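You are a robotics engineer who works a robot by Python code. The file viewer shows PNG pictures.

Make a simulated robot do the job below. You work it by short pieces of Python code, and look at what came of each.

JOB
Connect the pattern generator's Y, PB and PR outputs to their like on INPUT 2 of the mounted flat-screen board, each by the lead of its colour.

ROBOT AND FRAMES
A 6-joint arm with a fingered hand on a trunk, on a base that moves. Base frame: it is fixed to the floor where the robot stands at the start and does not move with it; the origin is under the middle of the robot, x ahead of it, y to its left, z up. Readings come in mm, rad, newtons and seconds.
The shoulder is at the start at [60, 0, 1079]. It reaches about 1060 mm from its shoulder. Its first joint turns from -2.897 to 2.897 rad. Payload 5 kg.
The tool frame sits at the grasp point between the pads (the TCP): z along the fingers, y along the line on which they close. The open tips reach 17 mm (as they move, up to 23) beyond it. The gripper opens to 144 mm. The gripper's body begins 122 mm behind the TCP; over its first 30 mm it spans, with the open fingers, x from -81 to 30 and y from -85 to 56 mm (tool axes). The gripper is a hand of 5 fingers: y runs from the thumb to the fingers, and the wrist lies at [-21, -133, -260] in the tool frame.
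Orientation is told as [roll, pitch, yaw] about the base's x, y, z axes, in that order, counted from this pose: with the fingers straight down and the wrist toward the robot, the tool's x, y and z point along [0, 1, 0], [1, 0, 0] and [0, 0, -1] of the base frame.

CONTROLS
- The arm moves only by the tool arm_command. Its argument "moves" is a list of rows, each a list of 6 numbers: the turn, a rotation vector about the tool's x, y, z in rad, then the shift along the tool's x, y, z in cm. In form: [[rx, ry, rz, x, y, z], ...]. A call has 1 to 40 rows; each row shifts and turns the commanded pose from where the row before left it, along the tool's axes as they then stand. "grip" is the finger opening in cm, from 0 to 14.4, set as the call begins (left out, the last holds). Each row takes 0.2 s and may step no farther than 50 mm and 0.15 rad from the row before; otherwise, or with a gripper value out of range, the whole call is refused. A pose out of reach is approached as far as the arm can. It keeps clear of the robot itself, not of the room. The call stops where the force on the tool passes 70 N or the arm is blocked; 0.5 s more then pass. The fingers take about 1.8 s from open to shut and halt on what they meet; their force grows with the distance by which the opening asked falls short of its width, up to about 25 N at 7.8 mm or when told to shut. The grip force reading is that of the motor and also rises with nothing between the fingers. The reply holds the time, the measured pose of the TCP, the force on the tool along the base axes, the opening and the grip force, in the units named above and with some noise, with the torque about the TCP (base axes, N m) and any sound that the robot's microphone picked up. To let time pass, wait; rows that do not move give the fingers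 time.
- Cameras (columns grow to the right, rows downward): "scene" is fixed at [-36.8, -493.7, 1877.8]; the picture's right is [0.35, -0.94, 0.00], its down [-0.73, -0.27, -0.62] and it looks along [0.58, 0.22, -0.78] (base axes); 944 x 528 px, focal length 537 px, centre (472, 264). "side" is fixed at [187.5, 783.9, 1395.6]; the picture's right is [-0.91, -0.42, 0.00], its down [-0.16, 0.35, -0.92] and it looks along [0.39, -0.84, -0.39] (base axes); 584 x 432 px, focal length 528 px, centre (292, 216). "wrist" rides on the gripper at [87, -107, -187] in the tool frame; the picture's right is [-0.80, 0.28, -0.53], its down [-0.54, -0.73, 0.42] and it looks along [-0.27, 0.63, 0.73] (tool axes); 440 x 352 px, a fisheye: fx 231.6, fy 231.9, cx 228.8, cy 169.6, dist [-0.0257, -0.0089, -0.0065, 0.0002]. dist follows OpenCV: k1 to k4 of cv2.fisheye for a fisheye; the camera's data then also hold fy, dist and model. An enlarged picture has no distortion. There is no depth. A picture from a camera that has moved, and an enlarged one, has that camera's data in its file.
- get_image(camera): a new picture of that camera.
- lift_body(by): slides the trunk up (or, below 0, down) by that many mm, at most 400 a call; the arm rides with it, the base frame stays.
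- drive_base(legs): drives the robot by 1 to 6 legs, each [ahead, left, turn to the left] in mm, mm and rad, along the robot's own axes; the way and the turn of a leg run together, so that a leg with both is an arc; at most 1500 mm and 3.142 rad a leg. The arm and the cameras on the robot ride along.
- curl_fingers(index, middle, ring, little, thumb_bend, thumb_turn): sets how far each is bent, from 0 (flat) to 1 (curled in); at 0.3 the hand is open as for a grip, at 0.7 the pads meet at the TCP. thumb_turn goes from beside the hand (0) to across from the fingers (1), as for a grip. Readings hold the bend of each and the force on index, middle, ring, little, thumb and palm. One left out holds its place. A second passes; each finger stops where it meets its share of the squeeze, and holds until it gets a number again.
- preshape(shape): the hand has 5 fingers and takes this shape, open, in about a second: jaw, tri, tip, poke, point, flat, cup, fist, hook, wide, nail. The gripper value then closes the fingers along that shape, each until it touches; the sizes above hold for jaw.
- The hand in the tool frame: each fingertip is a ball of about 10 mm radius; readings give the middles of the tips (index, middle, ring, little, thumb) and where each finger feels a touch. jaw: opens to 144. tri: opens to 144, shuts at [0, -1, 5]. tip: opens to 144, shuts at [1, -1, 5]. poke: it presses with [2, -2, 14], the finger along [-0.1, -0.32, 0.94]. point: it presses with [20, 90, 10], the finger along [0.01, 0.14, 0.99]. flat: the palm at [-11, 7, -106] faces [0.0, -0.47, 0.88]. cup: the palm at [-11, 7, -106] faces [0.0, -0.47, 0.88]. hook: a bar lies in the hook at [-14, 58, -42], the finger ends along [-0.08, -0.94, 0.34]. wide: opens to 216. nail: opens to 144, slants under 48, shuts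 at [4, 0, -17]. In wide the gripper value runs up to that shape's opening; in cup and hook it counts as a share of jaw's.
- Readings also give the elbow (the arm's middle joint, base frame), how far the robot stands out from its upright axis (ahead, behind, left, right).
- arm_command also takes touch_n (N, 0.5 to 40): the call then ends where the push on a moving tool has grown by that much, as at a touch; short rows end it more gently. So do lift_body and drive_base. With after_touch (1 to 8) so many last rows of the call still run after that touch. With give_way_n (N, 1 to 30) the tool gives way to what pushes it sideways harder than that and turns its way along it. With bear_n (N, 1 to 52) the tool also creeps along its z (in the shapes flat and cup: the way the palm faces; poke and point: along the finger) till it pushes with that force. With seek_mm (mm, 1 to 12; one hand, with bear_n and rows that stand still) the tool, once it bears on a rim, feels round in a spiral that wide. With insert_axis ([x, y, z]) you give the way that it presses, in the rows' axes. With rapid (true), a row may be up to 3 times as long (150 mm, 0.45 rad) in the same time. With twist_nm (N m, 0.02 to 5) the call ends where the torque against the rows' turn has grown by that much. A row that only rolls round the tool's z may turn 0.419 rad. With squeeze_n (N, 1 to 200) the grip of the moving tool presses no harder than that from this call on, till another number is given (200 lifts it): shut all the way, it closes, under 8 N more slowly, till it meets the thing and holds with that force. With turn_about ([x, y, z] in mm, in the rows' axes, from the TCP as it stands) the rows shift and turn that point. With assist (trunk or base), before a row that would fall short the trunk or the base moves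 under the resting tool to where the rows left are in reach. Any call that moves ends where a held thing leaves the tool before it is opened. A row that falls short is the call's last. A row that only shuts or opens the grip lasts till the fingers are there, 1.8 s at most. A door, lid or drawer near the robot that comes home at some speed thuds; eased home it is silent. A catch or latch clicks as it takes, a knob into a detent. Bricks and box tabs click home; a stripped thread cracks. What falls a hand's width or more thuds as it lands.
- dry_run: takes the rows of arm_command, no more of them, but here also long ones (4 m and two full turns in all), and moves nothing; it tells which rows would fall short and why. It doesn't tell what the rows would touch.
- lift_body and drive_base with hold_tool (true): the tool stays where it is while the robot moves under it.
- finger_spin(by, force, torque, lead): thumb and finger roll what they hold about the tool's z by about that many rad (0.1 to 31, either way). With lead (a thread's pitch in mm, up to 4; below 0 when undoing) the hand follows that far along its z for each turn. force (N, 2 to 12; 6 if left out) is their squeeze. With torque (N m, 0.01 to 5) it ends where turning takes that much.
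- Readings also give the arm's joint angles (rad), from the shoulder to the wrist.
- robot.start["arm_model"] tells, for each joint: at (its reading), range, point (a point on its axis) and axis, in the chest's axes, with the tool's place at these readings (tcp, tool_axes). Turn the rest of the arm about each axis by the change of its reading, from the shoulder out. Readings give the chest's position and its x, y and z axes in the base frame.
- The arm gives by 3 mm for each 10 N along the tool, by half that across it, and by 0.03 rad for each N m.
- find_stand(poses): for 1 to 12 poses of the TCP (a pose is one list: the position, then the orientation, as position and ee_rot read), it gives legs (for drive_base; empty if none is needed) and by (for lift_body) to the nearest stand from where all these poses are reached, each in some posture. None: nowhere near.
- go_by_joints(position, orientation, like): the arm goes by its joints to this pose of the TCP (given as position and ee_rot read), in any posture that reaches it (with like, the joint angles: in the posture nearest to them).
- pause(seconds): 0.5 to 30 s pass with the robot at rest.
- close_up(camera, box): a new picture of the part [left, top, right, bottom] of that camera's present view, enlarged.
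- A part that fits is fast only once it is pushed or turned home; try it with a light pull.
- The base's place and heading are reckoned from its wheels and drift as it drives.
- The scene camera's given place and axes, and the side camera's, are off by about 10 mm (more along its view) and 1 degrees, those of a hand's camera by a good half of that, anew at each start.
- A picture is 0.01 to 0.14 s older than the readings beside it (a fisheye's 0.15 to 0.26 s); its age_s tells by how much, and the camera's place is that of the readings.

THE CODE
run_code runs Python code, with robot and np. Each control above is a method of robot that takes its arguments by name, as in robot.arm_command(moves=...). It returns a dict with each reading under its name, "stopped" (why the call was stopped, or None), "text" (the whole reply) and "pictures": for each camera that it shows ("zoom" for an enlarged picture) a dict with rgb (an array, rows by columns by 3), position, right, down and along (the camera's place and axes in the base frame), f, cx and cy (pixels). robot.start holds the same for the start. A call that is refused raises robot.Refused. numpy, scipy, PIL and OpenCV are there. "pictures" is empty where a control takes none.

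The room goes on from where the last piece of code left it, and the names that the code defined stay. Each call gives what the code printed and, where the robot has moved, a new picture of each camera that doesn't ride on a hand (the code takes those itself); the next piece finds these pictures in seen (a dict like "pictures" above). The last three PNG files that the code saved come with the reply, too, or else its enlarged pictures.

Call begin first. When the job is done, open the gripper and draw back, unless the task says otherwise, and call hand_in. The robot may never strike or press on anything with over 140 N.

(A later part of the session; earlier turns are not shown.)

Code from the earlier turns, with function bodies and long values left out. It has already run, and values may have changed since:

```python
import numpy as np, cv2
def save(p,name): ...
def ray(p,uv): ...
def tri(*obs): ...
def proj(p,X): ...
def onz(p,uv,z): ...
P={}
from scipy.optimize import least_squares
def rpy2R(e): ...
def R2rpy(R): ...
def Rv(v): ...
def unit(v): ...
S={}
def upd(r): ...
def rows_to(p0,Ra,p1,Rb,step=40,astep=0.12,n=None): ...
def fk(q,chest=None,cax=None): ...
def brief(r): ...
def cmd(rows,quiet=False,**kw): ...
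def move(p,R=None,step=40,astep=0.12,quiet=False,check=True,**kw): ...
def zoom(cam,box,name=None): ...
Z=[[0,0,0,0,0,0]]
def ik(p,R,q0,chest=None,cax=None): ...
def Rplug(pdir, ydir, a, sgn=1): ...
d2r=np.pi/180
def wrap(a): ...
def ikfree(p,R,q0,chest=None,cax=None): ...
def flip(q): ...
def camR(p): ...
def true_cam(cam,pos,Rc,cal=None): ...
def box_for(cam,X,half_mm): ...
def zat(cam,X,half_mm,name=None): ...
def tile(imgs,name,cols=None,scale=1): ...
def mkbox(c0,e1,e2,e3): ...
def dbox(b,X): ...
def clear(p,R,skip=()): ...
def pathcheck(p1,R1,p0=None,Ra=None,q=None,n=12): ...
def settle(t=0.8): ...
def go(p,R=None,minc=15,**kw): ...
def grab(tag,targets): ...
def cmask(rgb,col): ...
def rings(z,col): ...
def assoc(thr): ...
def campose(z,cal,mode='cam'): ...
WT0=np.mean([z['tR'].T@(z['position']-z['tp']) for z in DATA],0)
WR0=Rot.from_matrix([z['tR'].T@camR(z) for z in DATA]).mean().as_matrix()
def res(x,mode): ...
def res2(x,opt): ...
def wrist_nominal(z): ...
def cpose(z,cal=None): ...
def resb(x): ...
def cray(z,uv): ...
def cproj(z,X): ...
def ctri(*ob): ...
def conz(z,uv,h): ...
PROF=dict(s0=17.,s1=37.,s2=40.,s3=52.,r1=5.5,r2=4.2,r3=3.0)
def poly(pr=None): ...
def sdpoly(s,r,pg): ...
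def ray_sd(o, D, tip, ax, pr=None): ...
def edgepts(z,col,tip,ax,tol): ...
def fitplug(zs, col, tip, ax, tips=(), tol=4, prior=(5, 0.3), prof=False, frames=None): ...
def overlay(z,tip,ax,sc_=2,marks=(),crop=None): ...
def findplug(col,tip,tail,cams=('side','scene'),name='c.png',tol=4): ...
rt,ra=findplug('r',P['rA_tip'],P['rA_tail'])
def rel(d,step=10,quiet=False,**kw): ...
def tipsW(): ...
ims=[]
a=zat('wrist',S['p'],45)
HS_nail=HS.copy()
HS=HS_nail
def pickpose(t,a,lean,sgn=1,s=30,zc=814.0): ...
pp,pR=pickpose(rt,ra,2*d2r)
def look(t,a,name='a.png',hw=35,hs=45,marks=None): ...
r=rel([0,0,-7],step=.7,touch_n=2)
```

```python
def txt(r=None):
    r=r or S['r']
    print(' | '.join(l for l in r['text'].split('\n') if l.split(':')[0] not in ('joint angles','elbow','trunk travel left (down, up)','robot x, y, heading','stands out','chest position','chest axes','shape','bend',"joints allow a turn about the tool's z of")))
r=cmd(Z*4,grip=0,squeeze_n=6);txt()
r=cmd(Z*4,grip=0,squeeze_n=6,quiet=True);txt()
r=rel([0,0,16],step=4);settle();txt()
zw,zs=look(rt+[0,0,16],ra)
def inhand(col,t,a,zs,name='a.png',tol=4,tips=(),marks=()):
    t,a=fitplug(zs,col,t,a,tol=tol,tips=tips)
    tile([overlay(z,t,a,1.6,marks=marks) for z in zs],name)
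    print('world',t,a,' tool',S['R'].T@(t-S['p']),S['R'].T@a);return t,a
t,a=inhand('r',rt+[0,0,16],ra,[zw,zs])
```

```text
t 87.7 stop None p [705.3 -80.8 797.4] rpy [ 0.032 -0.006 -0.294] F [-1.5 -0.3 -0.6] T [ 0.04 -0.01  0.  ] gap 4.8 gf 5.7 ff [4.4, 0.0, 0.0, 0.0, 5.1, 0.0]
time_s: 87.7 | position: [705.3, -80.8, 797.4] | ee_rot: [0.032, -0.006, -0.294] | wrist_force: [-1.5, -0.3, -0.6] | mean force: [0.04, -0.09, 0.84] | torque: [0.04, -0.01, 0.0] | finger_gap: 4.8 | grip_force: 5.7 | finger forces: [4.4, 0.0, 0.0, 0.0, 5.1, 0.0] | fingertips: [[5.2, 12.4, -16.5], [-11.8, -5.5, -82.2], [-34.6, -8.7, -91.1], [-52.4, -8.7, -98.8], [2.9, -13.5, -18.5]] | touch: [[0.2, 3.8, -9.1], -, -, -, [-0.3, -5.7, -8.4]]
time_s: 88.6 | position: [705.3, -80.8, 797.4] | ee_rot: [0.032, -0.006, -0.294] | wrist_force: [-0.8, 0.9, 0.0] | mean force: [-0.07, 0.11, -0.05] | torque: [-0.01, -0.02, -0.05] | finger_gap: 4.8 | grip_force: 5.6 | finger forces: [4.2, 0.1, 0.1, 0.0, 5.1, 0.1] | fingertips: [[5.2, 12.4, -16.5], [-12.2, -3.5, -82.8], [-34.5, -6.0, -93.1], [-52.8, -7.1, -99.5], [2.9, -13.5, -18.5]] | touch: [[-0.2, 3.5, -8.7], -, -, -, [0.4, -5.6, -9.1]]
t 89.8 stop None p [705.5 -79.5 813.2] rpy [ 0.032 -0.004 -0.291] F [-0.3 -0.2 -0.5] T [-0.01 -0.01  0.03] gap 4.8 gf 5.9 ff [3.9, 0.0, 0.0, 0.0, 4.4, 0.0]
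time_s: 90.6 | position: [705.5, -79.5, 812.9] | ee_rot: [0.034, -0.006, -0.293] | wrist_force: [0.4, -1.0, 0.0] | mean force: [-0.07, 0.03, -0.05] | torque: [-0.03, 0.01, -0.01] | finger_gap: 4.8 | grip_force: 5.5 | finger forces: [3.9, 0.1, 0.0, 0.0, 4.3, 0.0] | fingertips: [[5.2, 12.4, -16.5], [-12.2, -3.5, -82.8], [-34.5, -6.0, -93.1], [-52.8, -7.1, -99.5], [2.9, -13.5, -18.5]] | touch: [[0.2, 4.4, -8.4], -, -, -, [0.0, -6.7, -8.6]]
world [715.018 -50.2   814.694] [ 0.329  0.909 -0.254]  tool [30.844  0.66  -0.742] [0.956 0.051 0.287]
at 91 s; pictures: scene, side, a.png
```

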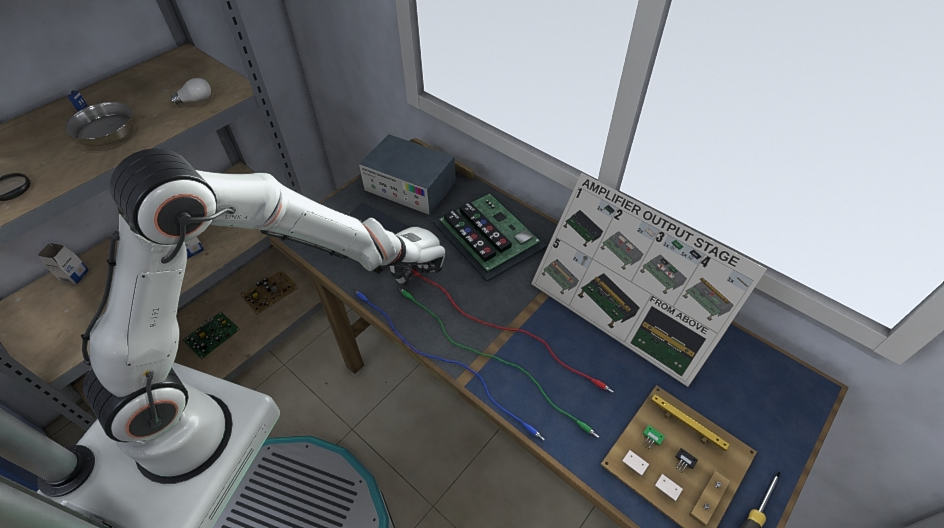

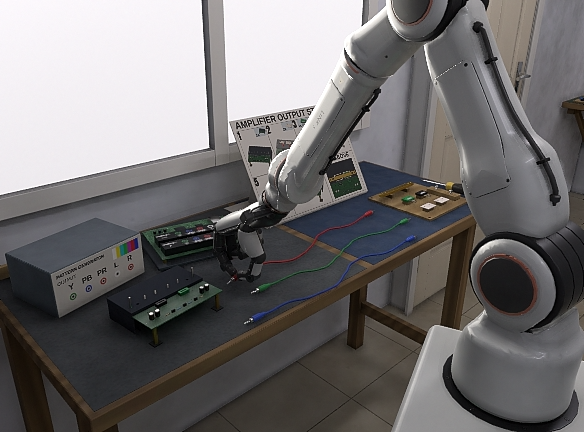

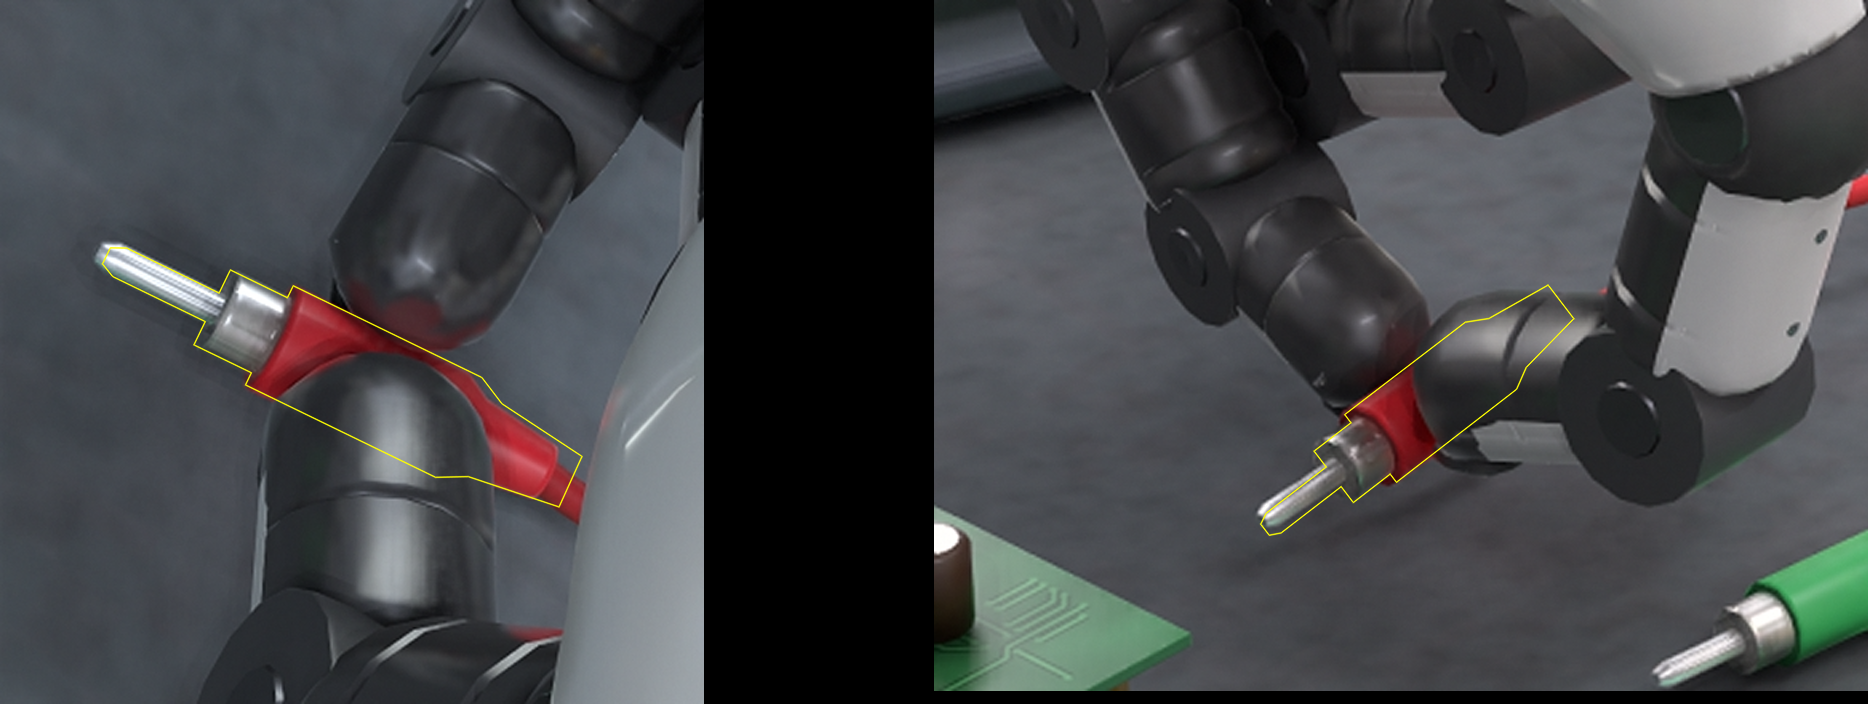

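```python
r=cmd(Z*6,grip=0,squeeze_n=16,quiet=True);txt()
p0=S['p'].copy();R0_=S['R'].copy();tt=R0_.T@(t-p0);at=R0_.T@a
r=rel([0,0,60],step=8);settle();txt()
def held(): return S['p']+S['R']@tt,S['R']@at
t,a=held()
zw=zat('wrist',t-22*a,30);zs=zat('side',t-15*a,25)
tile([zw],'a.png',scale=2);tile([zs],'b.png',scale=2)
print(cproj(zw,t)*2,cproj(zs,t)*2)
```

```text
time_s: 91.9 | position: [705.5, -79.6, 813.0] | ee_rot: [0.034, -0.006, -0.293] | wrist_force: [0.8, -0.2, -0.6] | mean force: [0.12, -0.03, -0.12] | torque: [0.02, -0.03, 0.0] | finger_gap: 2.8 | grip_force: 16.0 | finger forces: [12.7, 0.0, 0.1, 0.0, 13.7, 0.0] | fingertips: [[4.9, 11.1, -15.9], [-12.2, -3.5, -82.8], [-35.5, -5.4, -92.6], [-52.8, -7.1, -99.5], [2.9, -13.5, -18.5]] | touch: [[-1.6, 3.7, -7.7], -, -, -, [0.2, -6.0, -8.1]]
t 93.9 stop None p [704.5 -79.1 873.3] rpy [ 0.034 -0.006 -0.293] F [ 0.4  0.8 -0.1] T [0.   0.04 0.  ] gap 2.7 gf 16.4 ff [12.7, 0.1, 0.0, 0.0, 13.6, 0.1]
time_s: 94.7 | position: [704.6, -79.2, 873.0] | ee_rot: [0.034, -0.006, -0.293] | wrist_force: [-0.7, 0.2, 0.1] | mean force: [0.22, -0.1, -0.26] | torque: [-0.02, 0.01, 0.02] | finger_gap: 2.7 | grip_force: 16.0 | finger forces: [12.7, 0.1, 0.0, 0.0, 13.6, 0.0] | fingertips: [[4.9, 11.1, -15.9], [-12.2, -3.5, -82.8], [-35.5, -5.4, -92.6], [-52.8, -7.1, -99.5], [2.9, -13.5, -18.5]] | touch: [[0.0, 4.1, -8.0], -, -, -, [-0.2, -5.7, -8.2]]
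[142.41  320.888] [467.972 516.602]
at 95 s; pictures: scene, side, a.png, b.png
```

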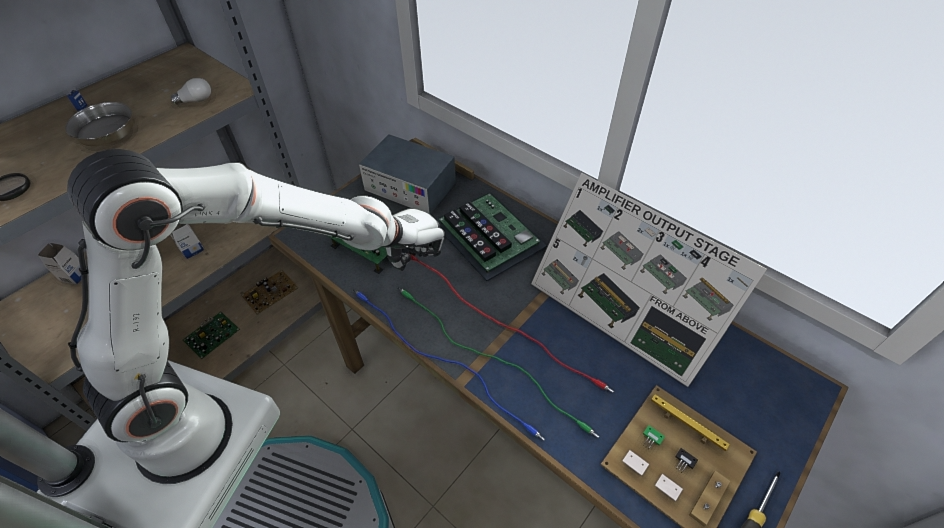

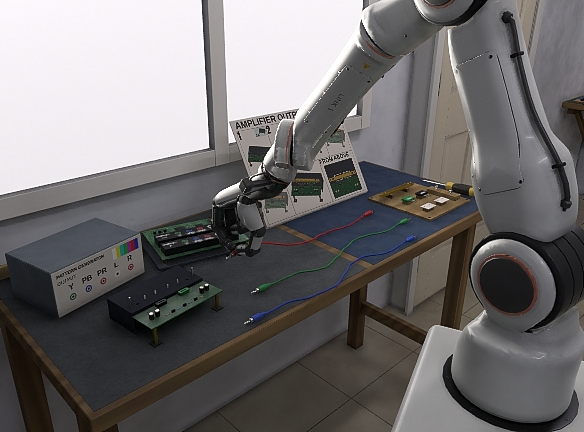

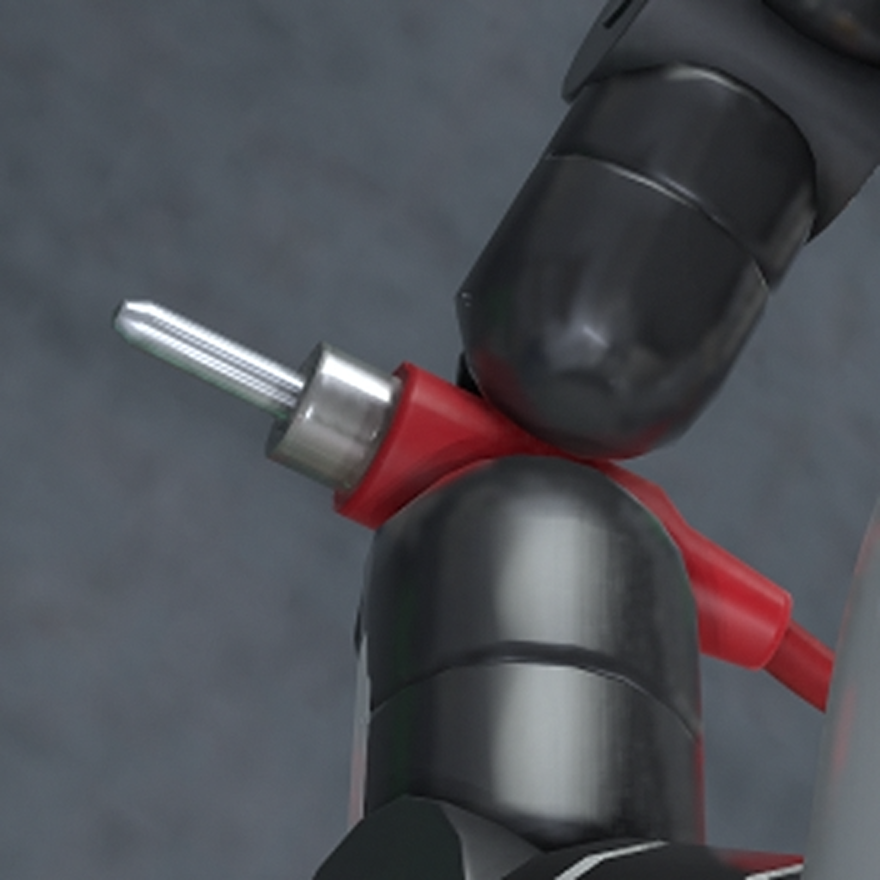

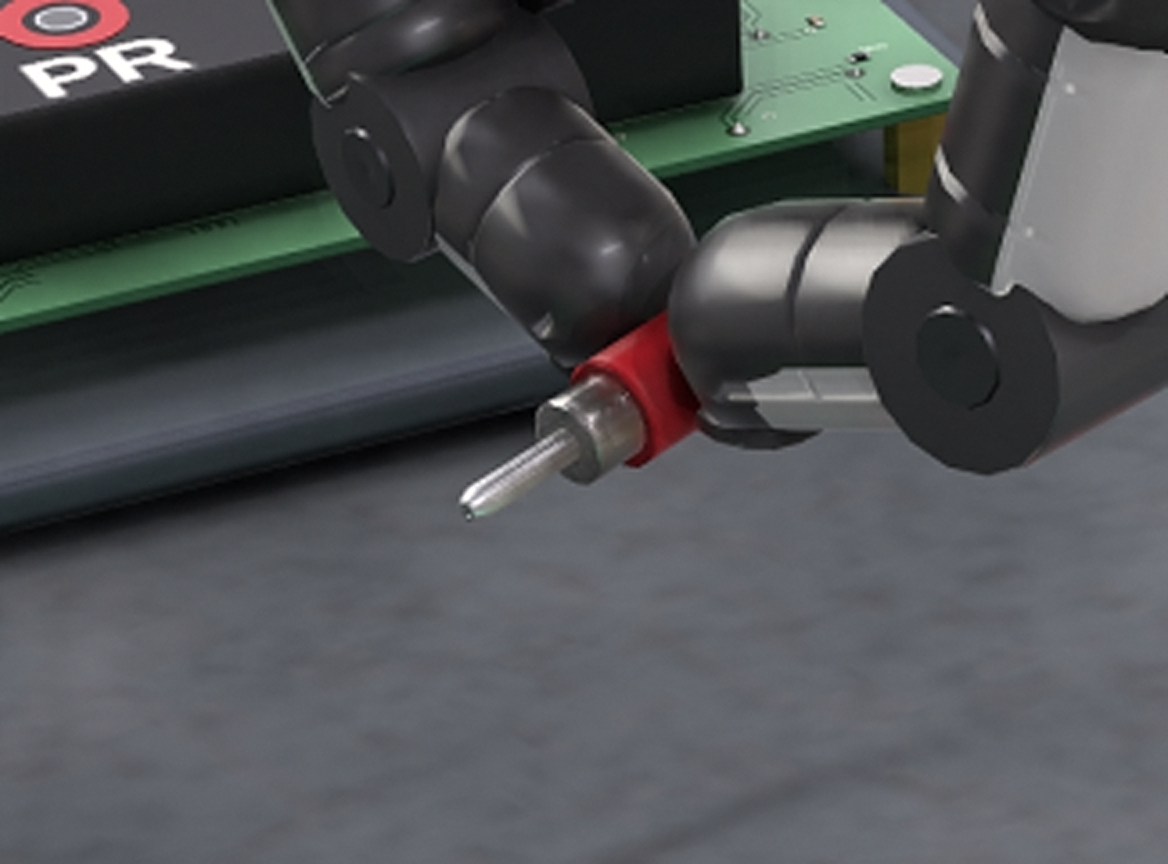

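```python
def fitpts(ob,t0,a0,frames=None):
    # ob: (z,(u,v),s or None): pixel on the plug axis at s mm behind the tip (None: anywhere on the axis)
    a0=unit(a0);e1=unit(np.cross(a0,[.3,.2,.9]));e2=np.cross(a0,e1)
    def un(x): return t0+x[:3],unit(a0+x[3]*e1+x[4]*e2)
    def f(x):
        t,a=un(x);out=[]
        for z,uv,s in ob:
            o,d=cray(z,uv)
            if frames: p,R=frames(z);o=R.T@(o-p);d=R.T@d
            w=1 if z['cam']=='wrist' else .7
            if s is None: out.append(w*(t-o)@unit(np.cross(d,a)))
            else: out+=list(w*np.cross(t-s*a-o,d))
        return np.r_[out,x[:3]*.003,x[3:]*.05]
    s=least_squares(f,np.zeros(5));print('fit rms',round(np.sqrt(np.mean(s.fun[:-5]**2)),2));return un(s.x)
H=lambda u,v,k=2:((u+.5)/k-.5,(v+.5)/k-.5)
t,a=fitpts([(zw,H(117,312),0),(zw,H(294,401),None),(zw,H(371,436),None),(zw,H(777,631),None),(zs,H(464,509),0),(zs,H(567,444),None),(zs,H(612,416),None)],t,a)
def sof(z,uv,t,a):
    o,d=cray(z,uv);return np.linalg.lstsq(np.c_[a,d],t-o,rcond=None)[0][0]
print([sof(zw,H(*u),t,a) for u in [(294,401),(371,436),(777,631)]],[sof(zs,H(*u),t,a) for u in [(567,444),(612,416)]])
tt=S['R'].T@(t-S['p']);at=S['R'].T@a;print(t,a,tt,at,tt-30*at)
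tile([overlay(zw,t,a,1.6),overlay(zs,t,a,1.6)],'a.png')
```

```text
fit rms 0.07
[np.float64(13.903741859305141), np.float64(19.975132584617782), np.float64(53.51891358614891)] [np.float64(14.421566251366226), np.float64(20.710641780483755)]
[712.802 -46.755 877.364] [ 0.232  0.97  -0.073] [33.561 -1.492 -3.234] [ 0.993 -0.058  0.106] [ 3.782  0.259 -6.422]
at 95 s; pictures: a.png
```

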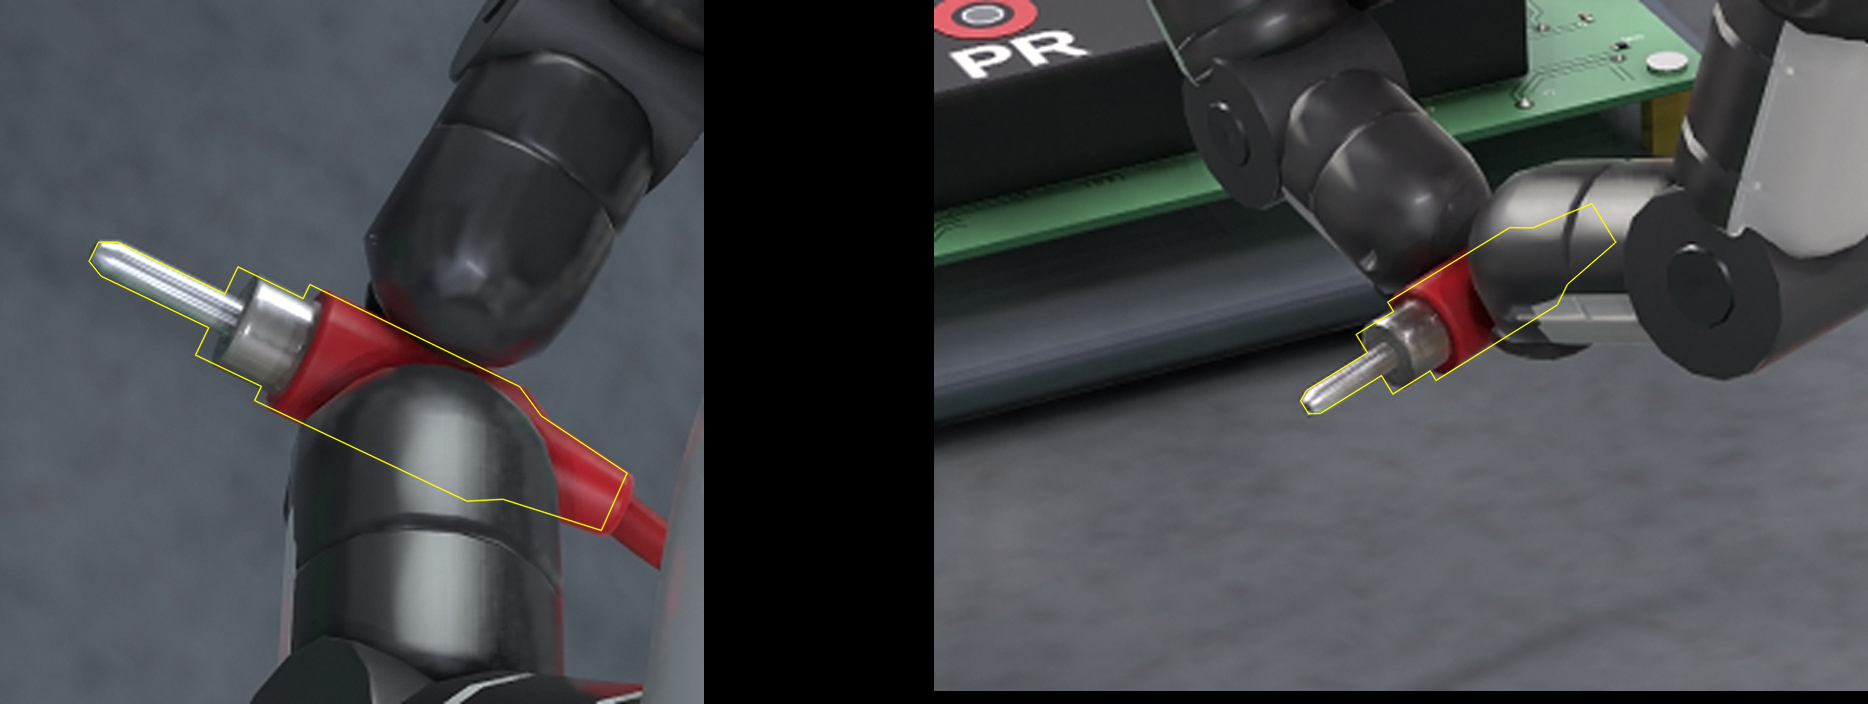

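```python
PROF.update(s0=20,s1=40.5,s2=43.5,s3=53.5)
_ov=overlay
def overlay(z,tip,ax,sc_=2,marks=()):
    im=cv2.resize(z['rgb'],None,fx=sc_,fy=sc_,interpolation=cv2.INTER_CUBIC);T=lambda X:((cproj(z,X)+.5)*sc_-.5)
    if tip is not None:
        o,_=cpose(z);n=unit(np.cross(ax,tip-o));pf=[(0,.8),(2,1.6),(14,1.6),(14,4.2),(PROF['s0'],4.2)]+[tuple(v) for v in poly()[1:-1]]
        pts=[T(tip-ax*s+n*r) for s,r in pf]+[T(tip-ax*s-n*r) for s,r in pf[::-1]]
        cv2.polylines(im,[np.round(np.array(pts)*16).astype(np.int32)],True,(255,255,0),1,cv2.LINE_AA,4)
    for X in marks: cv2.drawMarker(im,tuple(int(round(v)) for v in T(X)),(0,255,255),cv2.MARKER_CROSS,12,1)
    return im
grow=unit(P['gR']-P['gY']);grow[2]=0;grow=unit(grow);gd=np.cross([0,0,1],grow);print(gd,grow)
def aim(tipW,axW,ydir):
    axW=unit(axW);y=unit(np.array(ydir,float)-axW*(axW@np.array(ydir,float)));yt=unit(np.array([0,1.,0])-at*at[1])
    R=np.c_[axW,y,np.cross(axW,y)]@np.c_[at,yt,np.cross(at,yt)].T
    return np.array(tipW,float)-R@tt,R
def plan(way):
    p0,Ra,q=S['p'],S['R'],S['q']
    for p,R in way:
        c=pathcheck(np.array(p,float),R,p0,Ra,q);print(np.round(p),c);p0,Ra,q=np.array(p,float),R,c[1]
pg,Rg=aim(P['gPR']-10*gd,gd,grow);print(pg,R2rpy(Rg),S['q'])
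way=[([740,-70,910],rpy2R([.05,.2,-.4])),([800,-30,920],rpy2R([.08,.2,-.9])),([850,60,915],rpy2R([.1,.1,-1.5])),(pg+[0,0,50]-5*gd,Rg),(pg,Rg)]
plan(way);print(clear(pg+24*gd,Rg)[:3])
```

```text
[ 0.989 -0.151  0.   ] [-0.151 -0.989  0.   ]
[891.84   80.882 827.28 ] [ 0.107  0.    -1.781] [ 0.471  0.316  0.     2.066  0.801  0.209 -1.021]
[740 -70 910] ((73.2, 'amp', 'itip'), array([ 0.4 ,  0.41,  0.  ,  1.76, -0.07,  0.61, -0.2 ]), 'min|q6|', 0.21, 'inlim', True, np.float64(0.0))
[800 -30 920] ((62.2, 'pins', 'ttip'), array([ 0.23,  0.49,  0.  ,  1.61, -0.56,  0.78,  0.73]), 'min|q6|', 0.61, 'inlim', True, np.float64(0.0))
[850  60 915] ((64.1, 'pins', 'ttip'), array([-0.04,  0.67,  0.  ,  1.36, -0.98,  1.28,  1.51]), 'min|q6|', 0.78, 'inlim', True, np.float64(0.0))
[887.  82. 877.] ((34.0, 'gen', 'tip_'), array([-0.12,  0.98,  0.  ,  0.96, -1.15,  1.66,  1.61]), 'min|q6|', 1.28, 'inlim', True, np.float64(0.0))
[892.  81. 827.] ((4.9, 'sink', 'rpip'), array([-0.12,  1.06,  0.  ,  0.94, -1.14,  1.6 ,  1.68]), 'min|q6|', 1.6, 'inlim', True, np.float64(0.0))
[(0.6, 'gen', 'tmcp'), (14.4, 'sink', 'lpip'), (31.1, 'table', 'itip')]
at 95 s; pictures: none, as the robot has not moved
```

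```python
for p,R in way[:4]: go(p,R,step=15,astep=.06)
txt()
t,a=held()
zw=zat('wrist',t-22*a,30);zs=zat('side',t-20*a,35);zc=zat('scene',t-20*a,35)
tile([overlay(zw,t,a,1.6),overlay(zs,t,a,1.6)],'a.png');tile([overlay(zc,t,a,1.3)],'b.png')
```

```text
t 97.0 stop None p [740.4 -70.7 909.8] rpy [ 0.049  0.204 -0.402] F [-0.3  0.  -0.4] T [ 0.    0.03 -0.02] gap 2.7 gf 15.8 ff [12.6, 0.1, 0.0, 0.1, 13.6, 0.1]
t 100.1 stop None p [800.1 -29.9 920.4] rpy [ 0.079  0.195 -0.902] F [-0.4  0.4 -0.4] T [-0.01 -0.02  0.  ] gap 2.7 gf 15.9 ff [12.8, 0.1, 0.0, 0.1, 13.6, 0.0]
t 104.1 stop None p [849.7  60.2 915.9] rpy [ 0.1    0.102 -1.503] F [ 0.   0.7 -0.4] T [-0.01  0.01 -0.03] gap 3.1 gf 16.1 ff [13.9, 0.0, 0.0, 0.0, 14.8, 0.1]
t 106.5 stop None p [887.6  80.7 876.4] rpy [ 0.103  0.005 -1.78 ] F [ 0.5  1.2 -0.4] T [-0.02 -0.01  0.  ] gap 3.1 gf 16.4 ff [13.7, 0.1, 0.0, 0.1, 14.8, 0.1]
time_s: 106.5 | position: [887.6, 80.7, 876.4] | ee_rot: [0.103, 0.005, -1.78] | wrist_force: [0.5, 1.2, -0.4] | mean force: [0.17, -0.26, -0.1] | torque: [-0.02, -0.01, 0.0] | finger_gap: 3.1 | grip_force: 16.4 | finger forces: [13.7, 0.1, 0.0, 0.1, 14.8, 0.1] | fingertips: [[4.9, 11.1, -15.9], [-12.2, -3.5, -82.8], [-35.5, -5.4, -92.6], [-52.8, -7.1, -99.5], [2.9, -13.5, -18.5]] | touch: [[-1.2, 3.7, -8.1], -, -, -, [0.8, -6.5, -9.0]]
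at 106 s; pictures: scene, side, a.png, b.png
```

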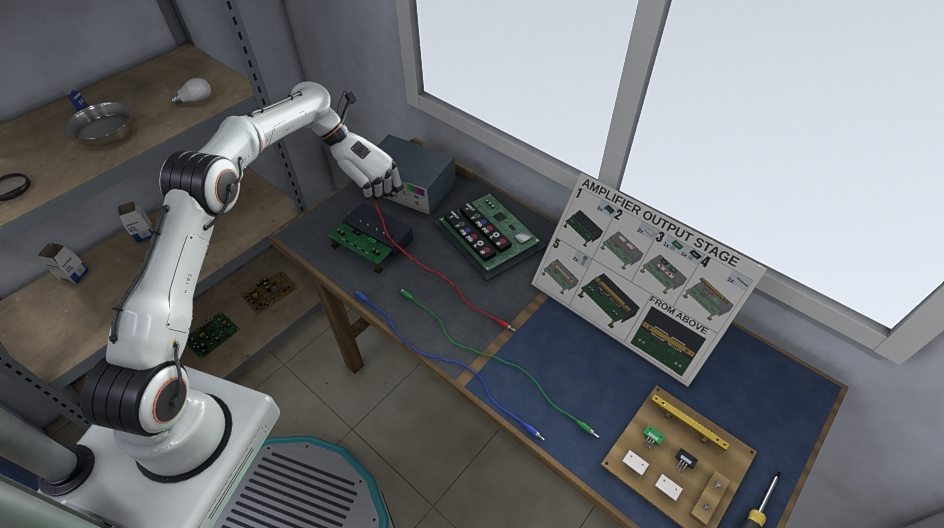

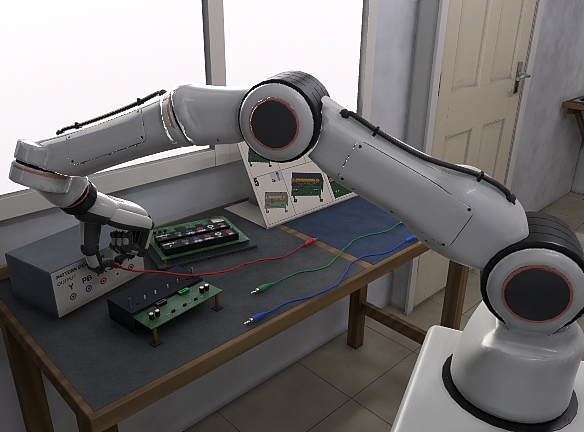

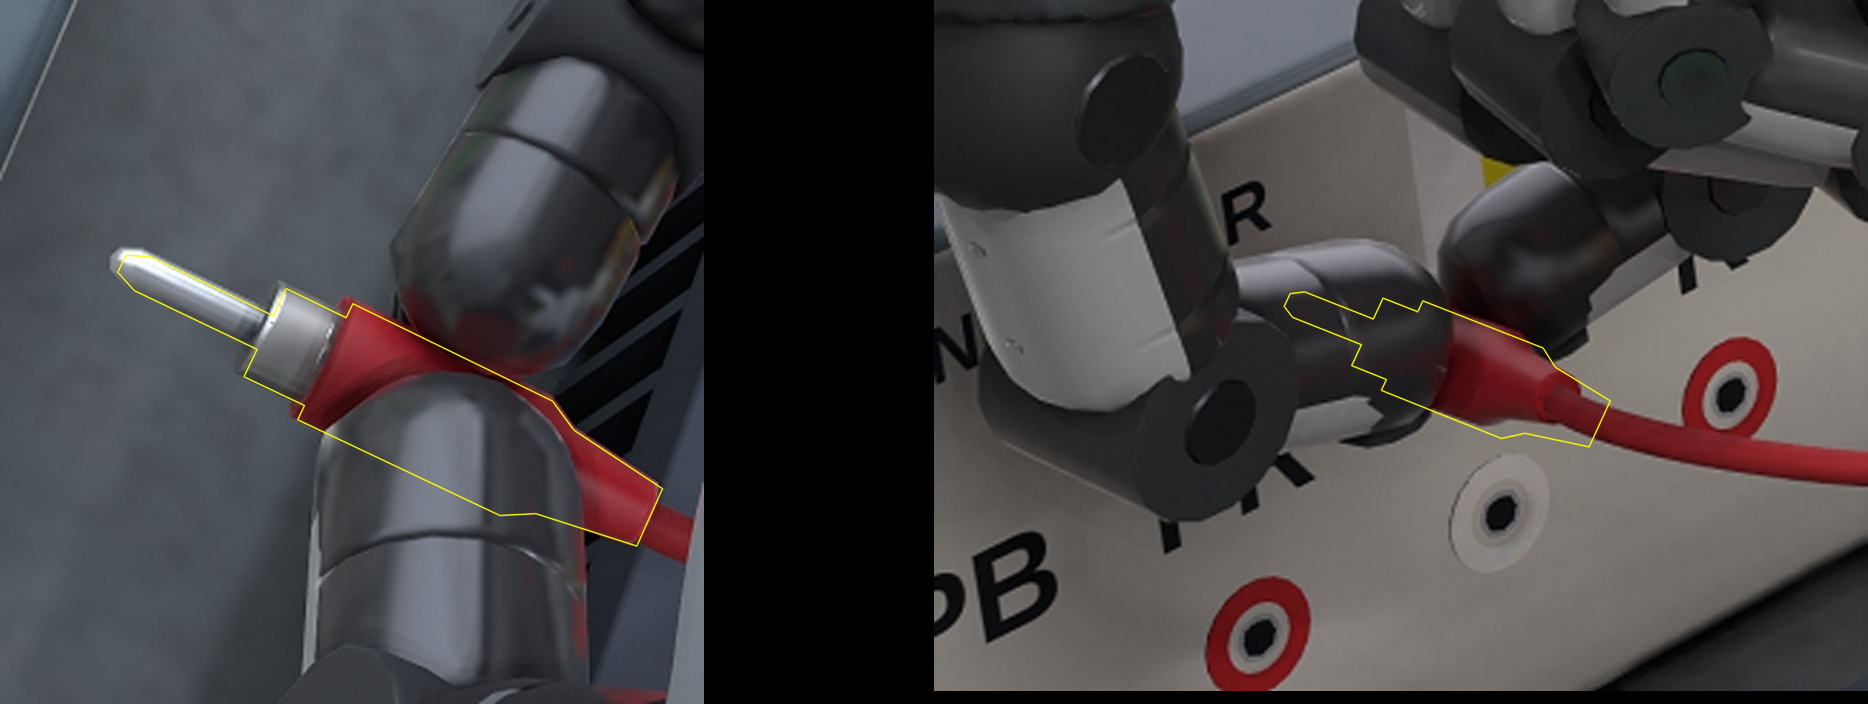

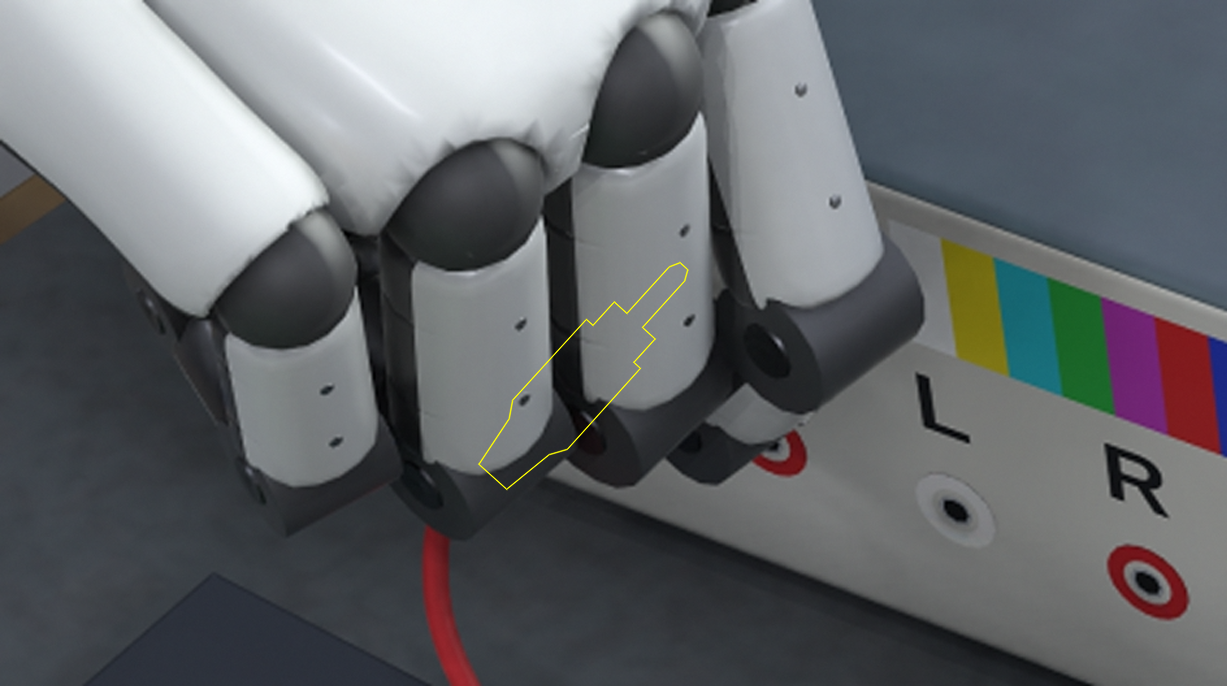

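```python
def handframe(zw):
    o,Rc=wrist_nominal(zw);R=Rc@WR0.T;return o-R@WT0,R
def snap(t,a,cams=('wrist','side'),s=22,half={'wrist':30,'side':25,'scene':25}):
    zs=[zat(c,t-s*a,half[c]) for c in cams];fr=handframe(zs[0])
    for z in zs: z['fr']=fr
    return zs
zw1,zs1=snap(t,a,s=28)
tile([zw1],'a.png',scale=2);tile([zs1],'b.png',scale=2)
```

```text
at 106 s; pictures: a.png, b.png
```

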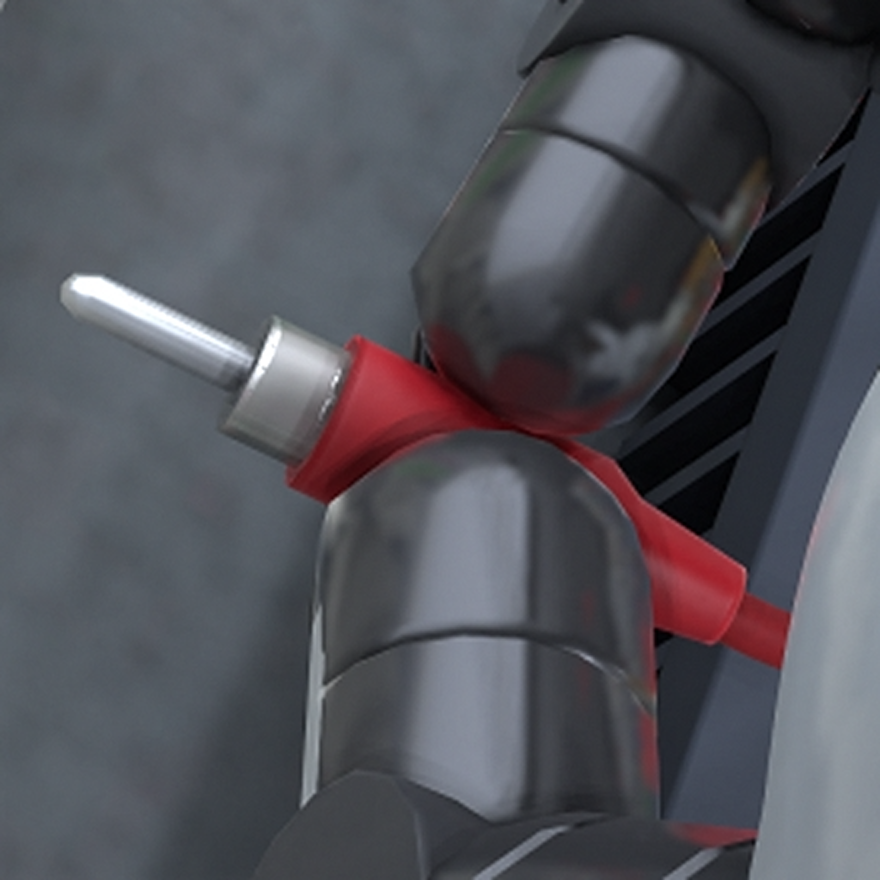

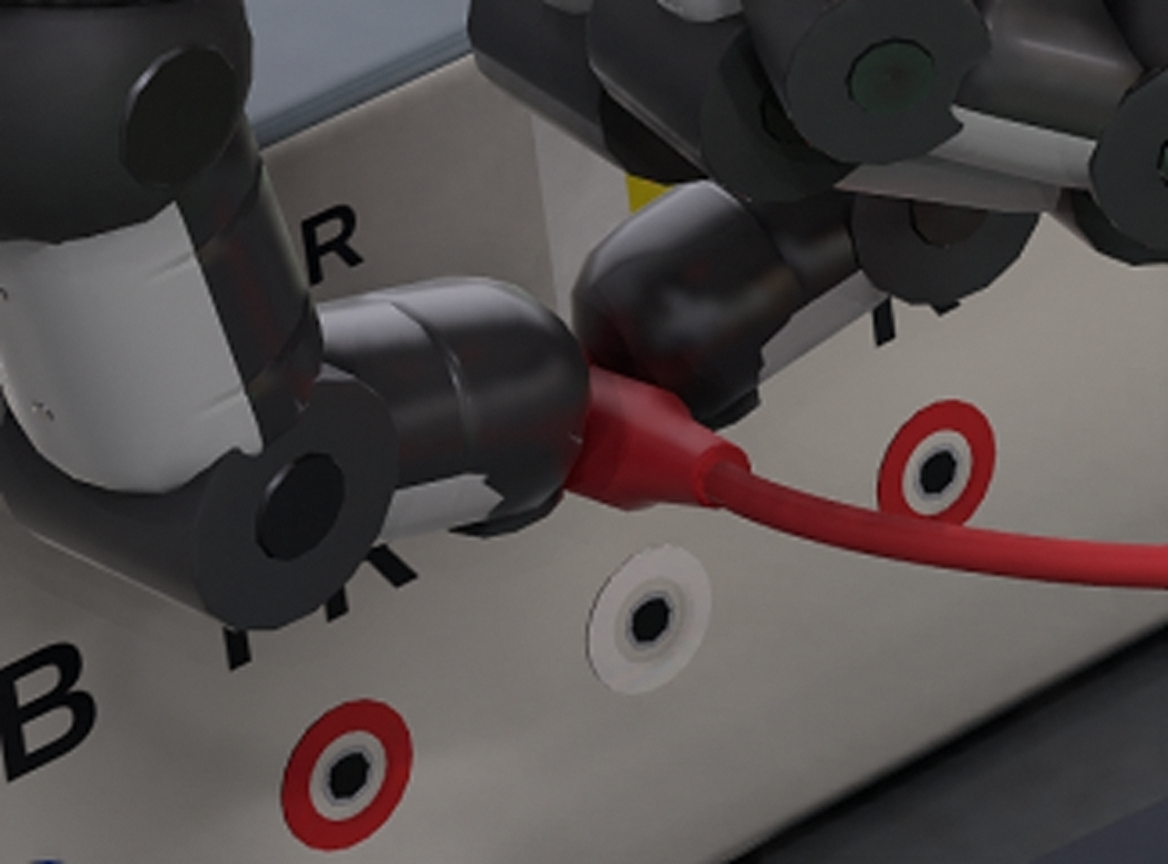

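```python
FR=lambda z:z['fr']
# first pair was overwritten; rebuild its rays from the fit made then (tip and collar seen by the side camera)
print('old',tt,at)
ob=[(zw1,H(64,286),0),(zw1,H(248,372),14),(zw1,H(323,409),20),(zw1,H(731,604),None),(zs1,H(722,474),53.5),(zs1,H(648,450),40.5)]
t2,a2=fitpts(ob,tt,at,FR);print(t2,a2,t2-30*a2)
ob[3]=(zw1,H(731,604),53.5)
t2,a2=fitpts(ob,tt,at,FR);print(t2,a2,t2-30*a2)
p,R=zw1['fr'];print(p-S['p'])
X,e=ctri((zw1,H(731,604)),(zs1,H(722,474)));print('tail',R.T@(X-p),e)
print('ring check',cproj(zs1,P['gPR'])*2+.5,cproj(zs1,P['gL'])*2+.5,cproj(zs1,P['gR'])*2+.5)
tile([overlay(zw1,p+R@t2,R@a2,1.6),overlay(zs1,p+R@t2,R@a2,1.6)],'a.png')
```

```text
old [33.561 -1.492 -3.234] [ 0.993 -0.058  0.106]
fit rms 0.22
[32.462  1.122  1.562] [0.958 0.054 0.282] [ 3.721 -0.486 -6.888]
fit rms 0.33
[34.609 -2.985 -5.352] [ 0.992 -0.042  0.122] [ 4.859 -1.721 -9.002]
[ 0.716 -0.364  0.499]
tail [-17.483  -1.242 -12.409] [0.467 0.467]
ring check [345.013 771.7  ] [650.151 616.077] [934.714 469.716]
at 106 s; pictures: a.png
```

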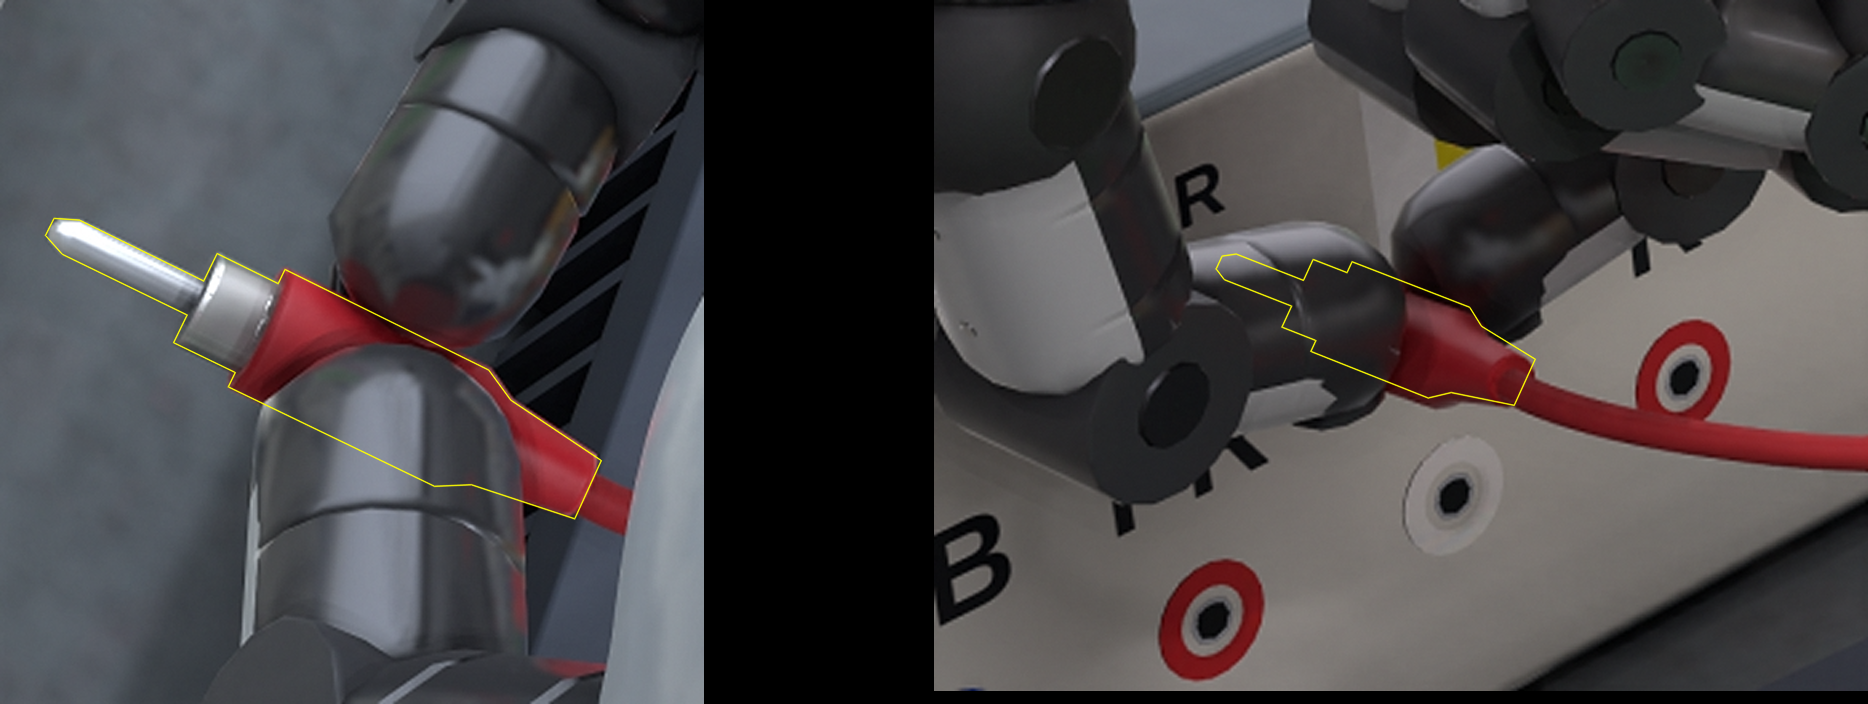

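```python
bx=box_for('side',S['p']+[0,20,20],25)
ref=zoom('side',bx)
def shift(a,b,roi):
    g=lambda z:cv2.cvtColor(z['rgb'],cv2.COLOR_RGB2GRAY).astype(np.float32)
    x0,y0,x1,y1=roi;r=cv2.matchTemplate(g(b),g(a)[y0:y1,x0:x1],cv2.TM_CCOEFF_NORMED);j,i=np.unravel_index(r.argmax(),r.shape)
    pk=lambda l,c,r_:(l-r_)/(2*(l-2*c+r_))
    return np.array([i+pk(r[j,i-1],r[j,i],r[j,i+1])-x0,j+pk(r[j-1,i],r[j,i],r[j+1,i])-y0])
c=cproj(ref,S['p']+S['R']@[-10,-45,-32]).astype(int);roi=(c[0]-35,c[1]-35,c[0]+35,c[1]+35)
for d in [(0,0,.4),(0,0,-.4),(0,.4,0),(0,-.4,0),(-.4,0,0),(.3,0,0),(0,0,.4),(0,.4,0)]:
    cmd([[0,0,0]+list(d)],quiet=True);cmd([[0,0,0]+[-v for v in d]],quiet=True);settle()
    z=zoom('side',bx);w=robot.get_image(camera='wrist')['pictures']['wrist']
    print(d,S['p'],np.array(S['r']['ee_rot']),w['position'],'fk',fk(S['q'])[0],'img mm',shift(ref,z,roi)/ref['f']*1080)
```

```text
Traceback (most recent call last):
  File "code38", line 9, in <module>
    c=cproj(ref,S['p']+S['R']@[-10,-45,-32]).astype(int);roi=(c[0]-35,c[1]-35,c[0]+35,c[1]+35)
      ~~~~~^^^^^^^^^^^^^^^^^^^^^^^^^^^^^^^^^
  File "code22", line 39, in cproj
    o,Rc=cpose(z);v=(np.array(X,float)-o)@Rc;return np.array([z['cx'],z['cy']])+z['f']*v[...,:2]/v[...,2:]
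         ~~~~~^^^
  File "code22", line 9, in cpose
    if z['cam']=='wrist':
       ~^^^^^^^
KeyError: 'cam'
at 106 s; pictures: 220_zoom.png
```

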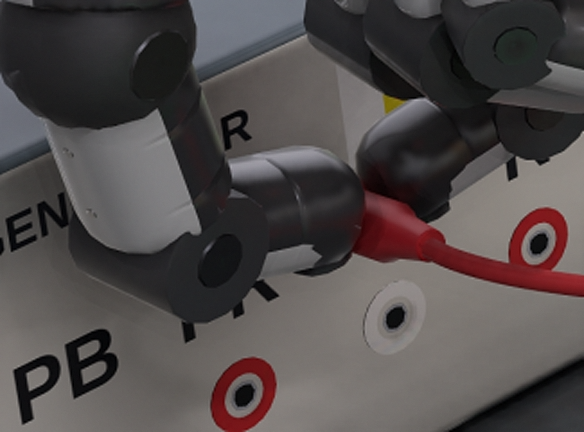

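```python
roi=(150,180,290,270)
for d in [(0,0,.4),(0,0,-.4),(0,.4,0),(0,-.4,0),(-.4,0,0),(.3,0,0),(0,0,.4),(0,.4,0)]:
    cmd([[0,0,0]+list(d)],quiet=True);cmd([[0,0,0]+[-v for v in d]],quiet=True);settle()
    z=zoom('side',bx);w=robot.get_image(camera='wrist')['pictures']['wrist']
    print(d,S['p'],np.array(S['r']['ee_rot']),w['position'],'fk',fk(S['q'])[0],'img mm',shift(ref,z,roi)/ref['f']*1080)
tile([ref,z],'a.png')
```

```text
(0, 0, 0.4) [888.8  81.3 877.1] [ 0.103  0.005 -1.78 ] [ 977.9  171.3 1072.4] fk [889.422  80.601 875.512] img mm [-0.751 -0.333]
(0, 0, -0.4) [887.5  80.9 876.3] [ 0.103  0.005 -1.78 ] [ 977.2  171.3 1072.2] fk [888.175  80.304 874.633] img mm [-0.105  0.088]
(0, 0.4, 0) [888.   79.7 878.4] [ 0.103  0.005 -1.78 ] [ 976.3  171.2 1073.2] fk [888.577  80.351 876.065] img mm [ 0.119 -0.953]
(0, -0.4, 0) [887.8  80.  876.6] [ 0.103  0.005 -1.78 ] [ 975.9  171.3 1070.8] fk [888.053  80.38  873.948] img mm [-0.526  0.259]
(-0.4, 0, 0) [888.2  81.  876.2] [ 0.102  0.003 -1.778] [ 975.7  171.1 1071.3] fk [888.175  80.304 874.633] img mm [-0.241 -0.29 ]
(0.3, 0, 0) [887.   80.7 877.2] [ 0.102  0.001 -1.778] [ 975.9  172.2 1071.7] fk [888.131  80.391 876.01 ] img mm [-0.187 -0.491]
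(0, 0, 0.4) [886.8  81.6 877.2] [ 0.102  0.003 -1.778] [ 976.2  172.6 1071.4] fk [888.574  81.883 875.377] img mm [-0.612 -0.093]
(0, 0.4, 0) [888.3  80.8 876.7] [ 0.102  0.003 -1.778] [ 976.3  171.8 1071.2] fk [888.175  80.304 874.633] img mm [-0.026 -0.246]
at 123 s; pictures: scene, side, a.png
```

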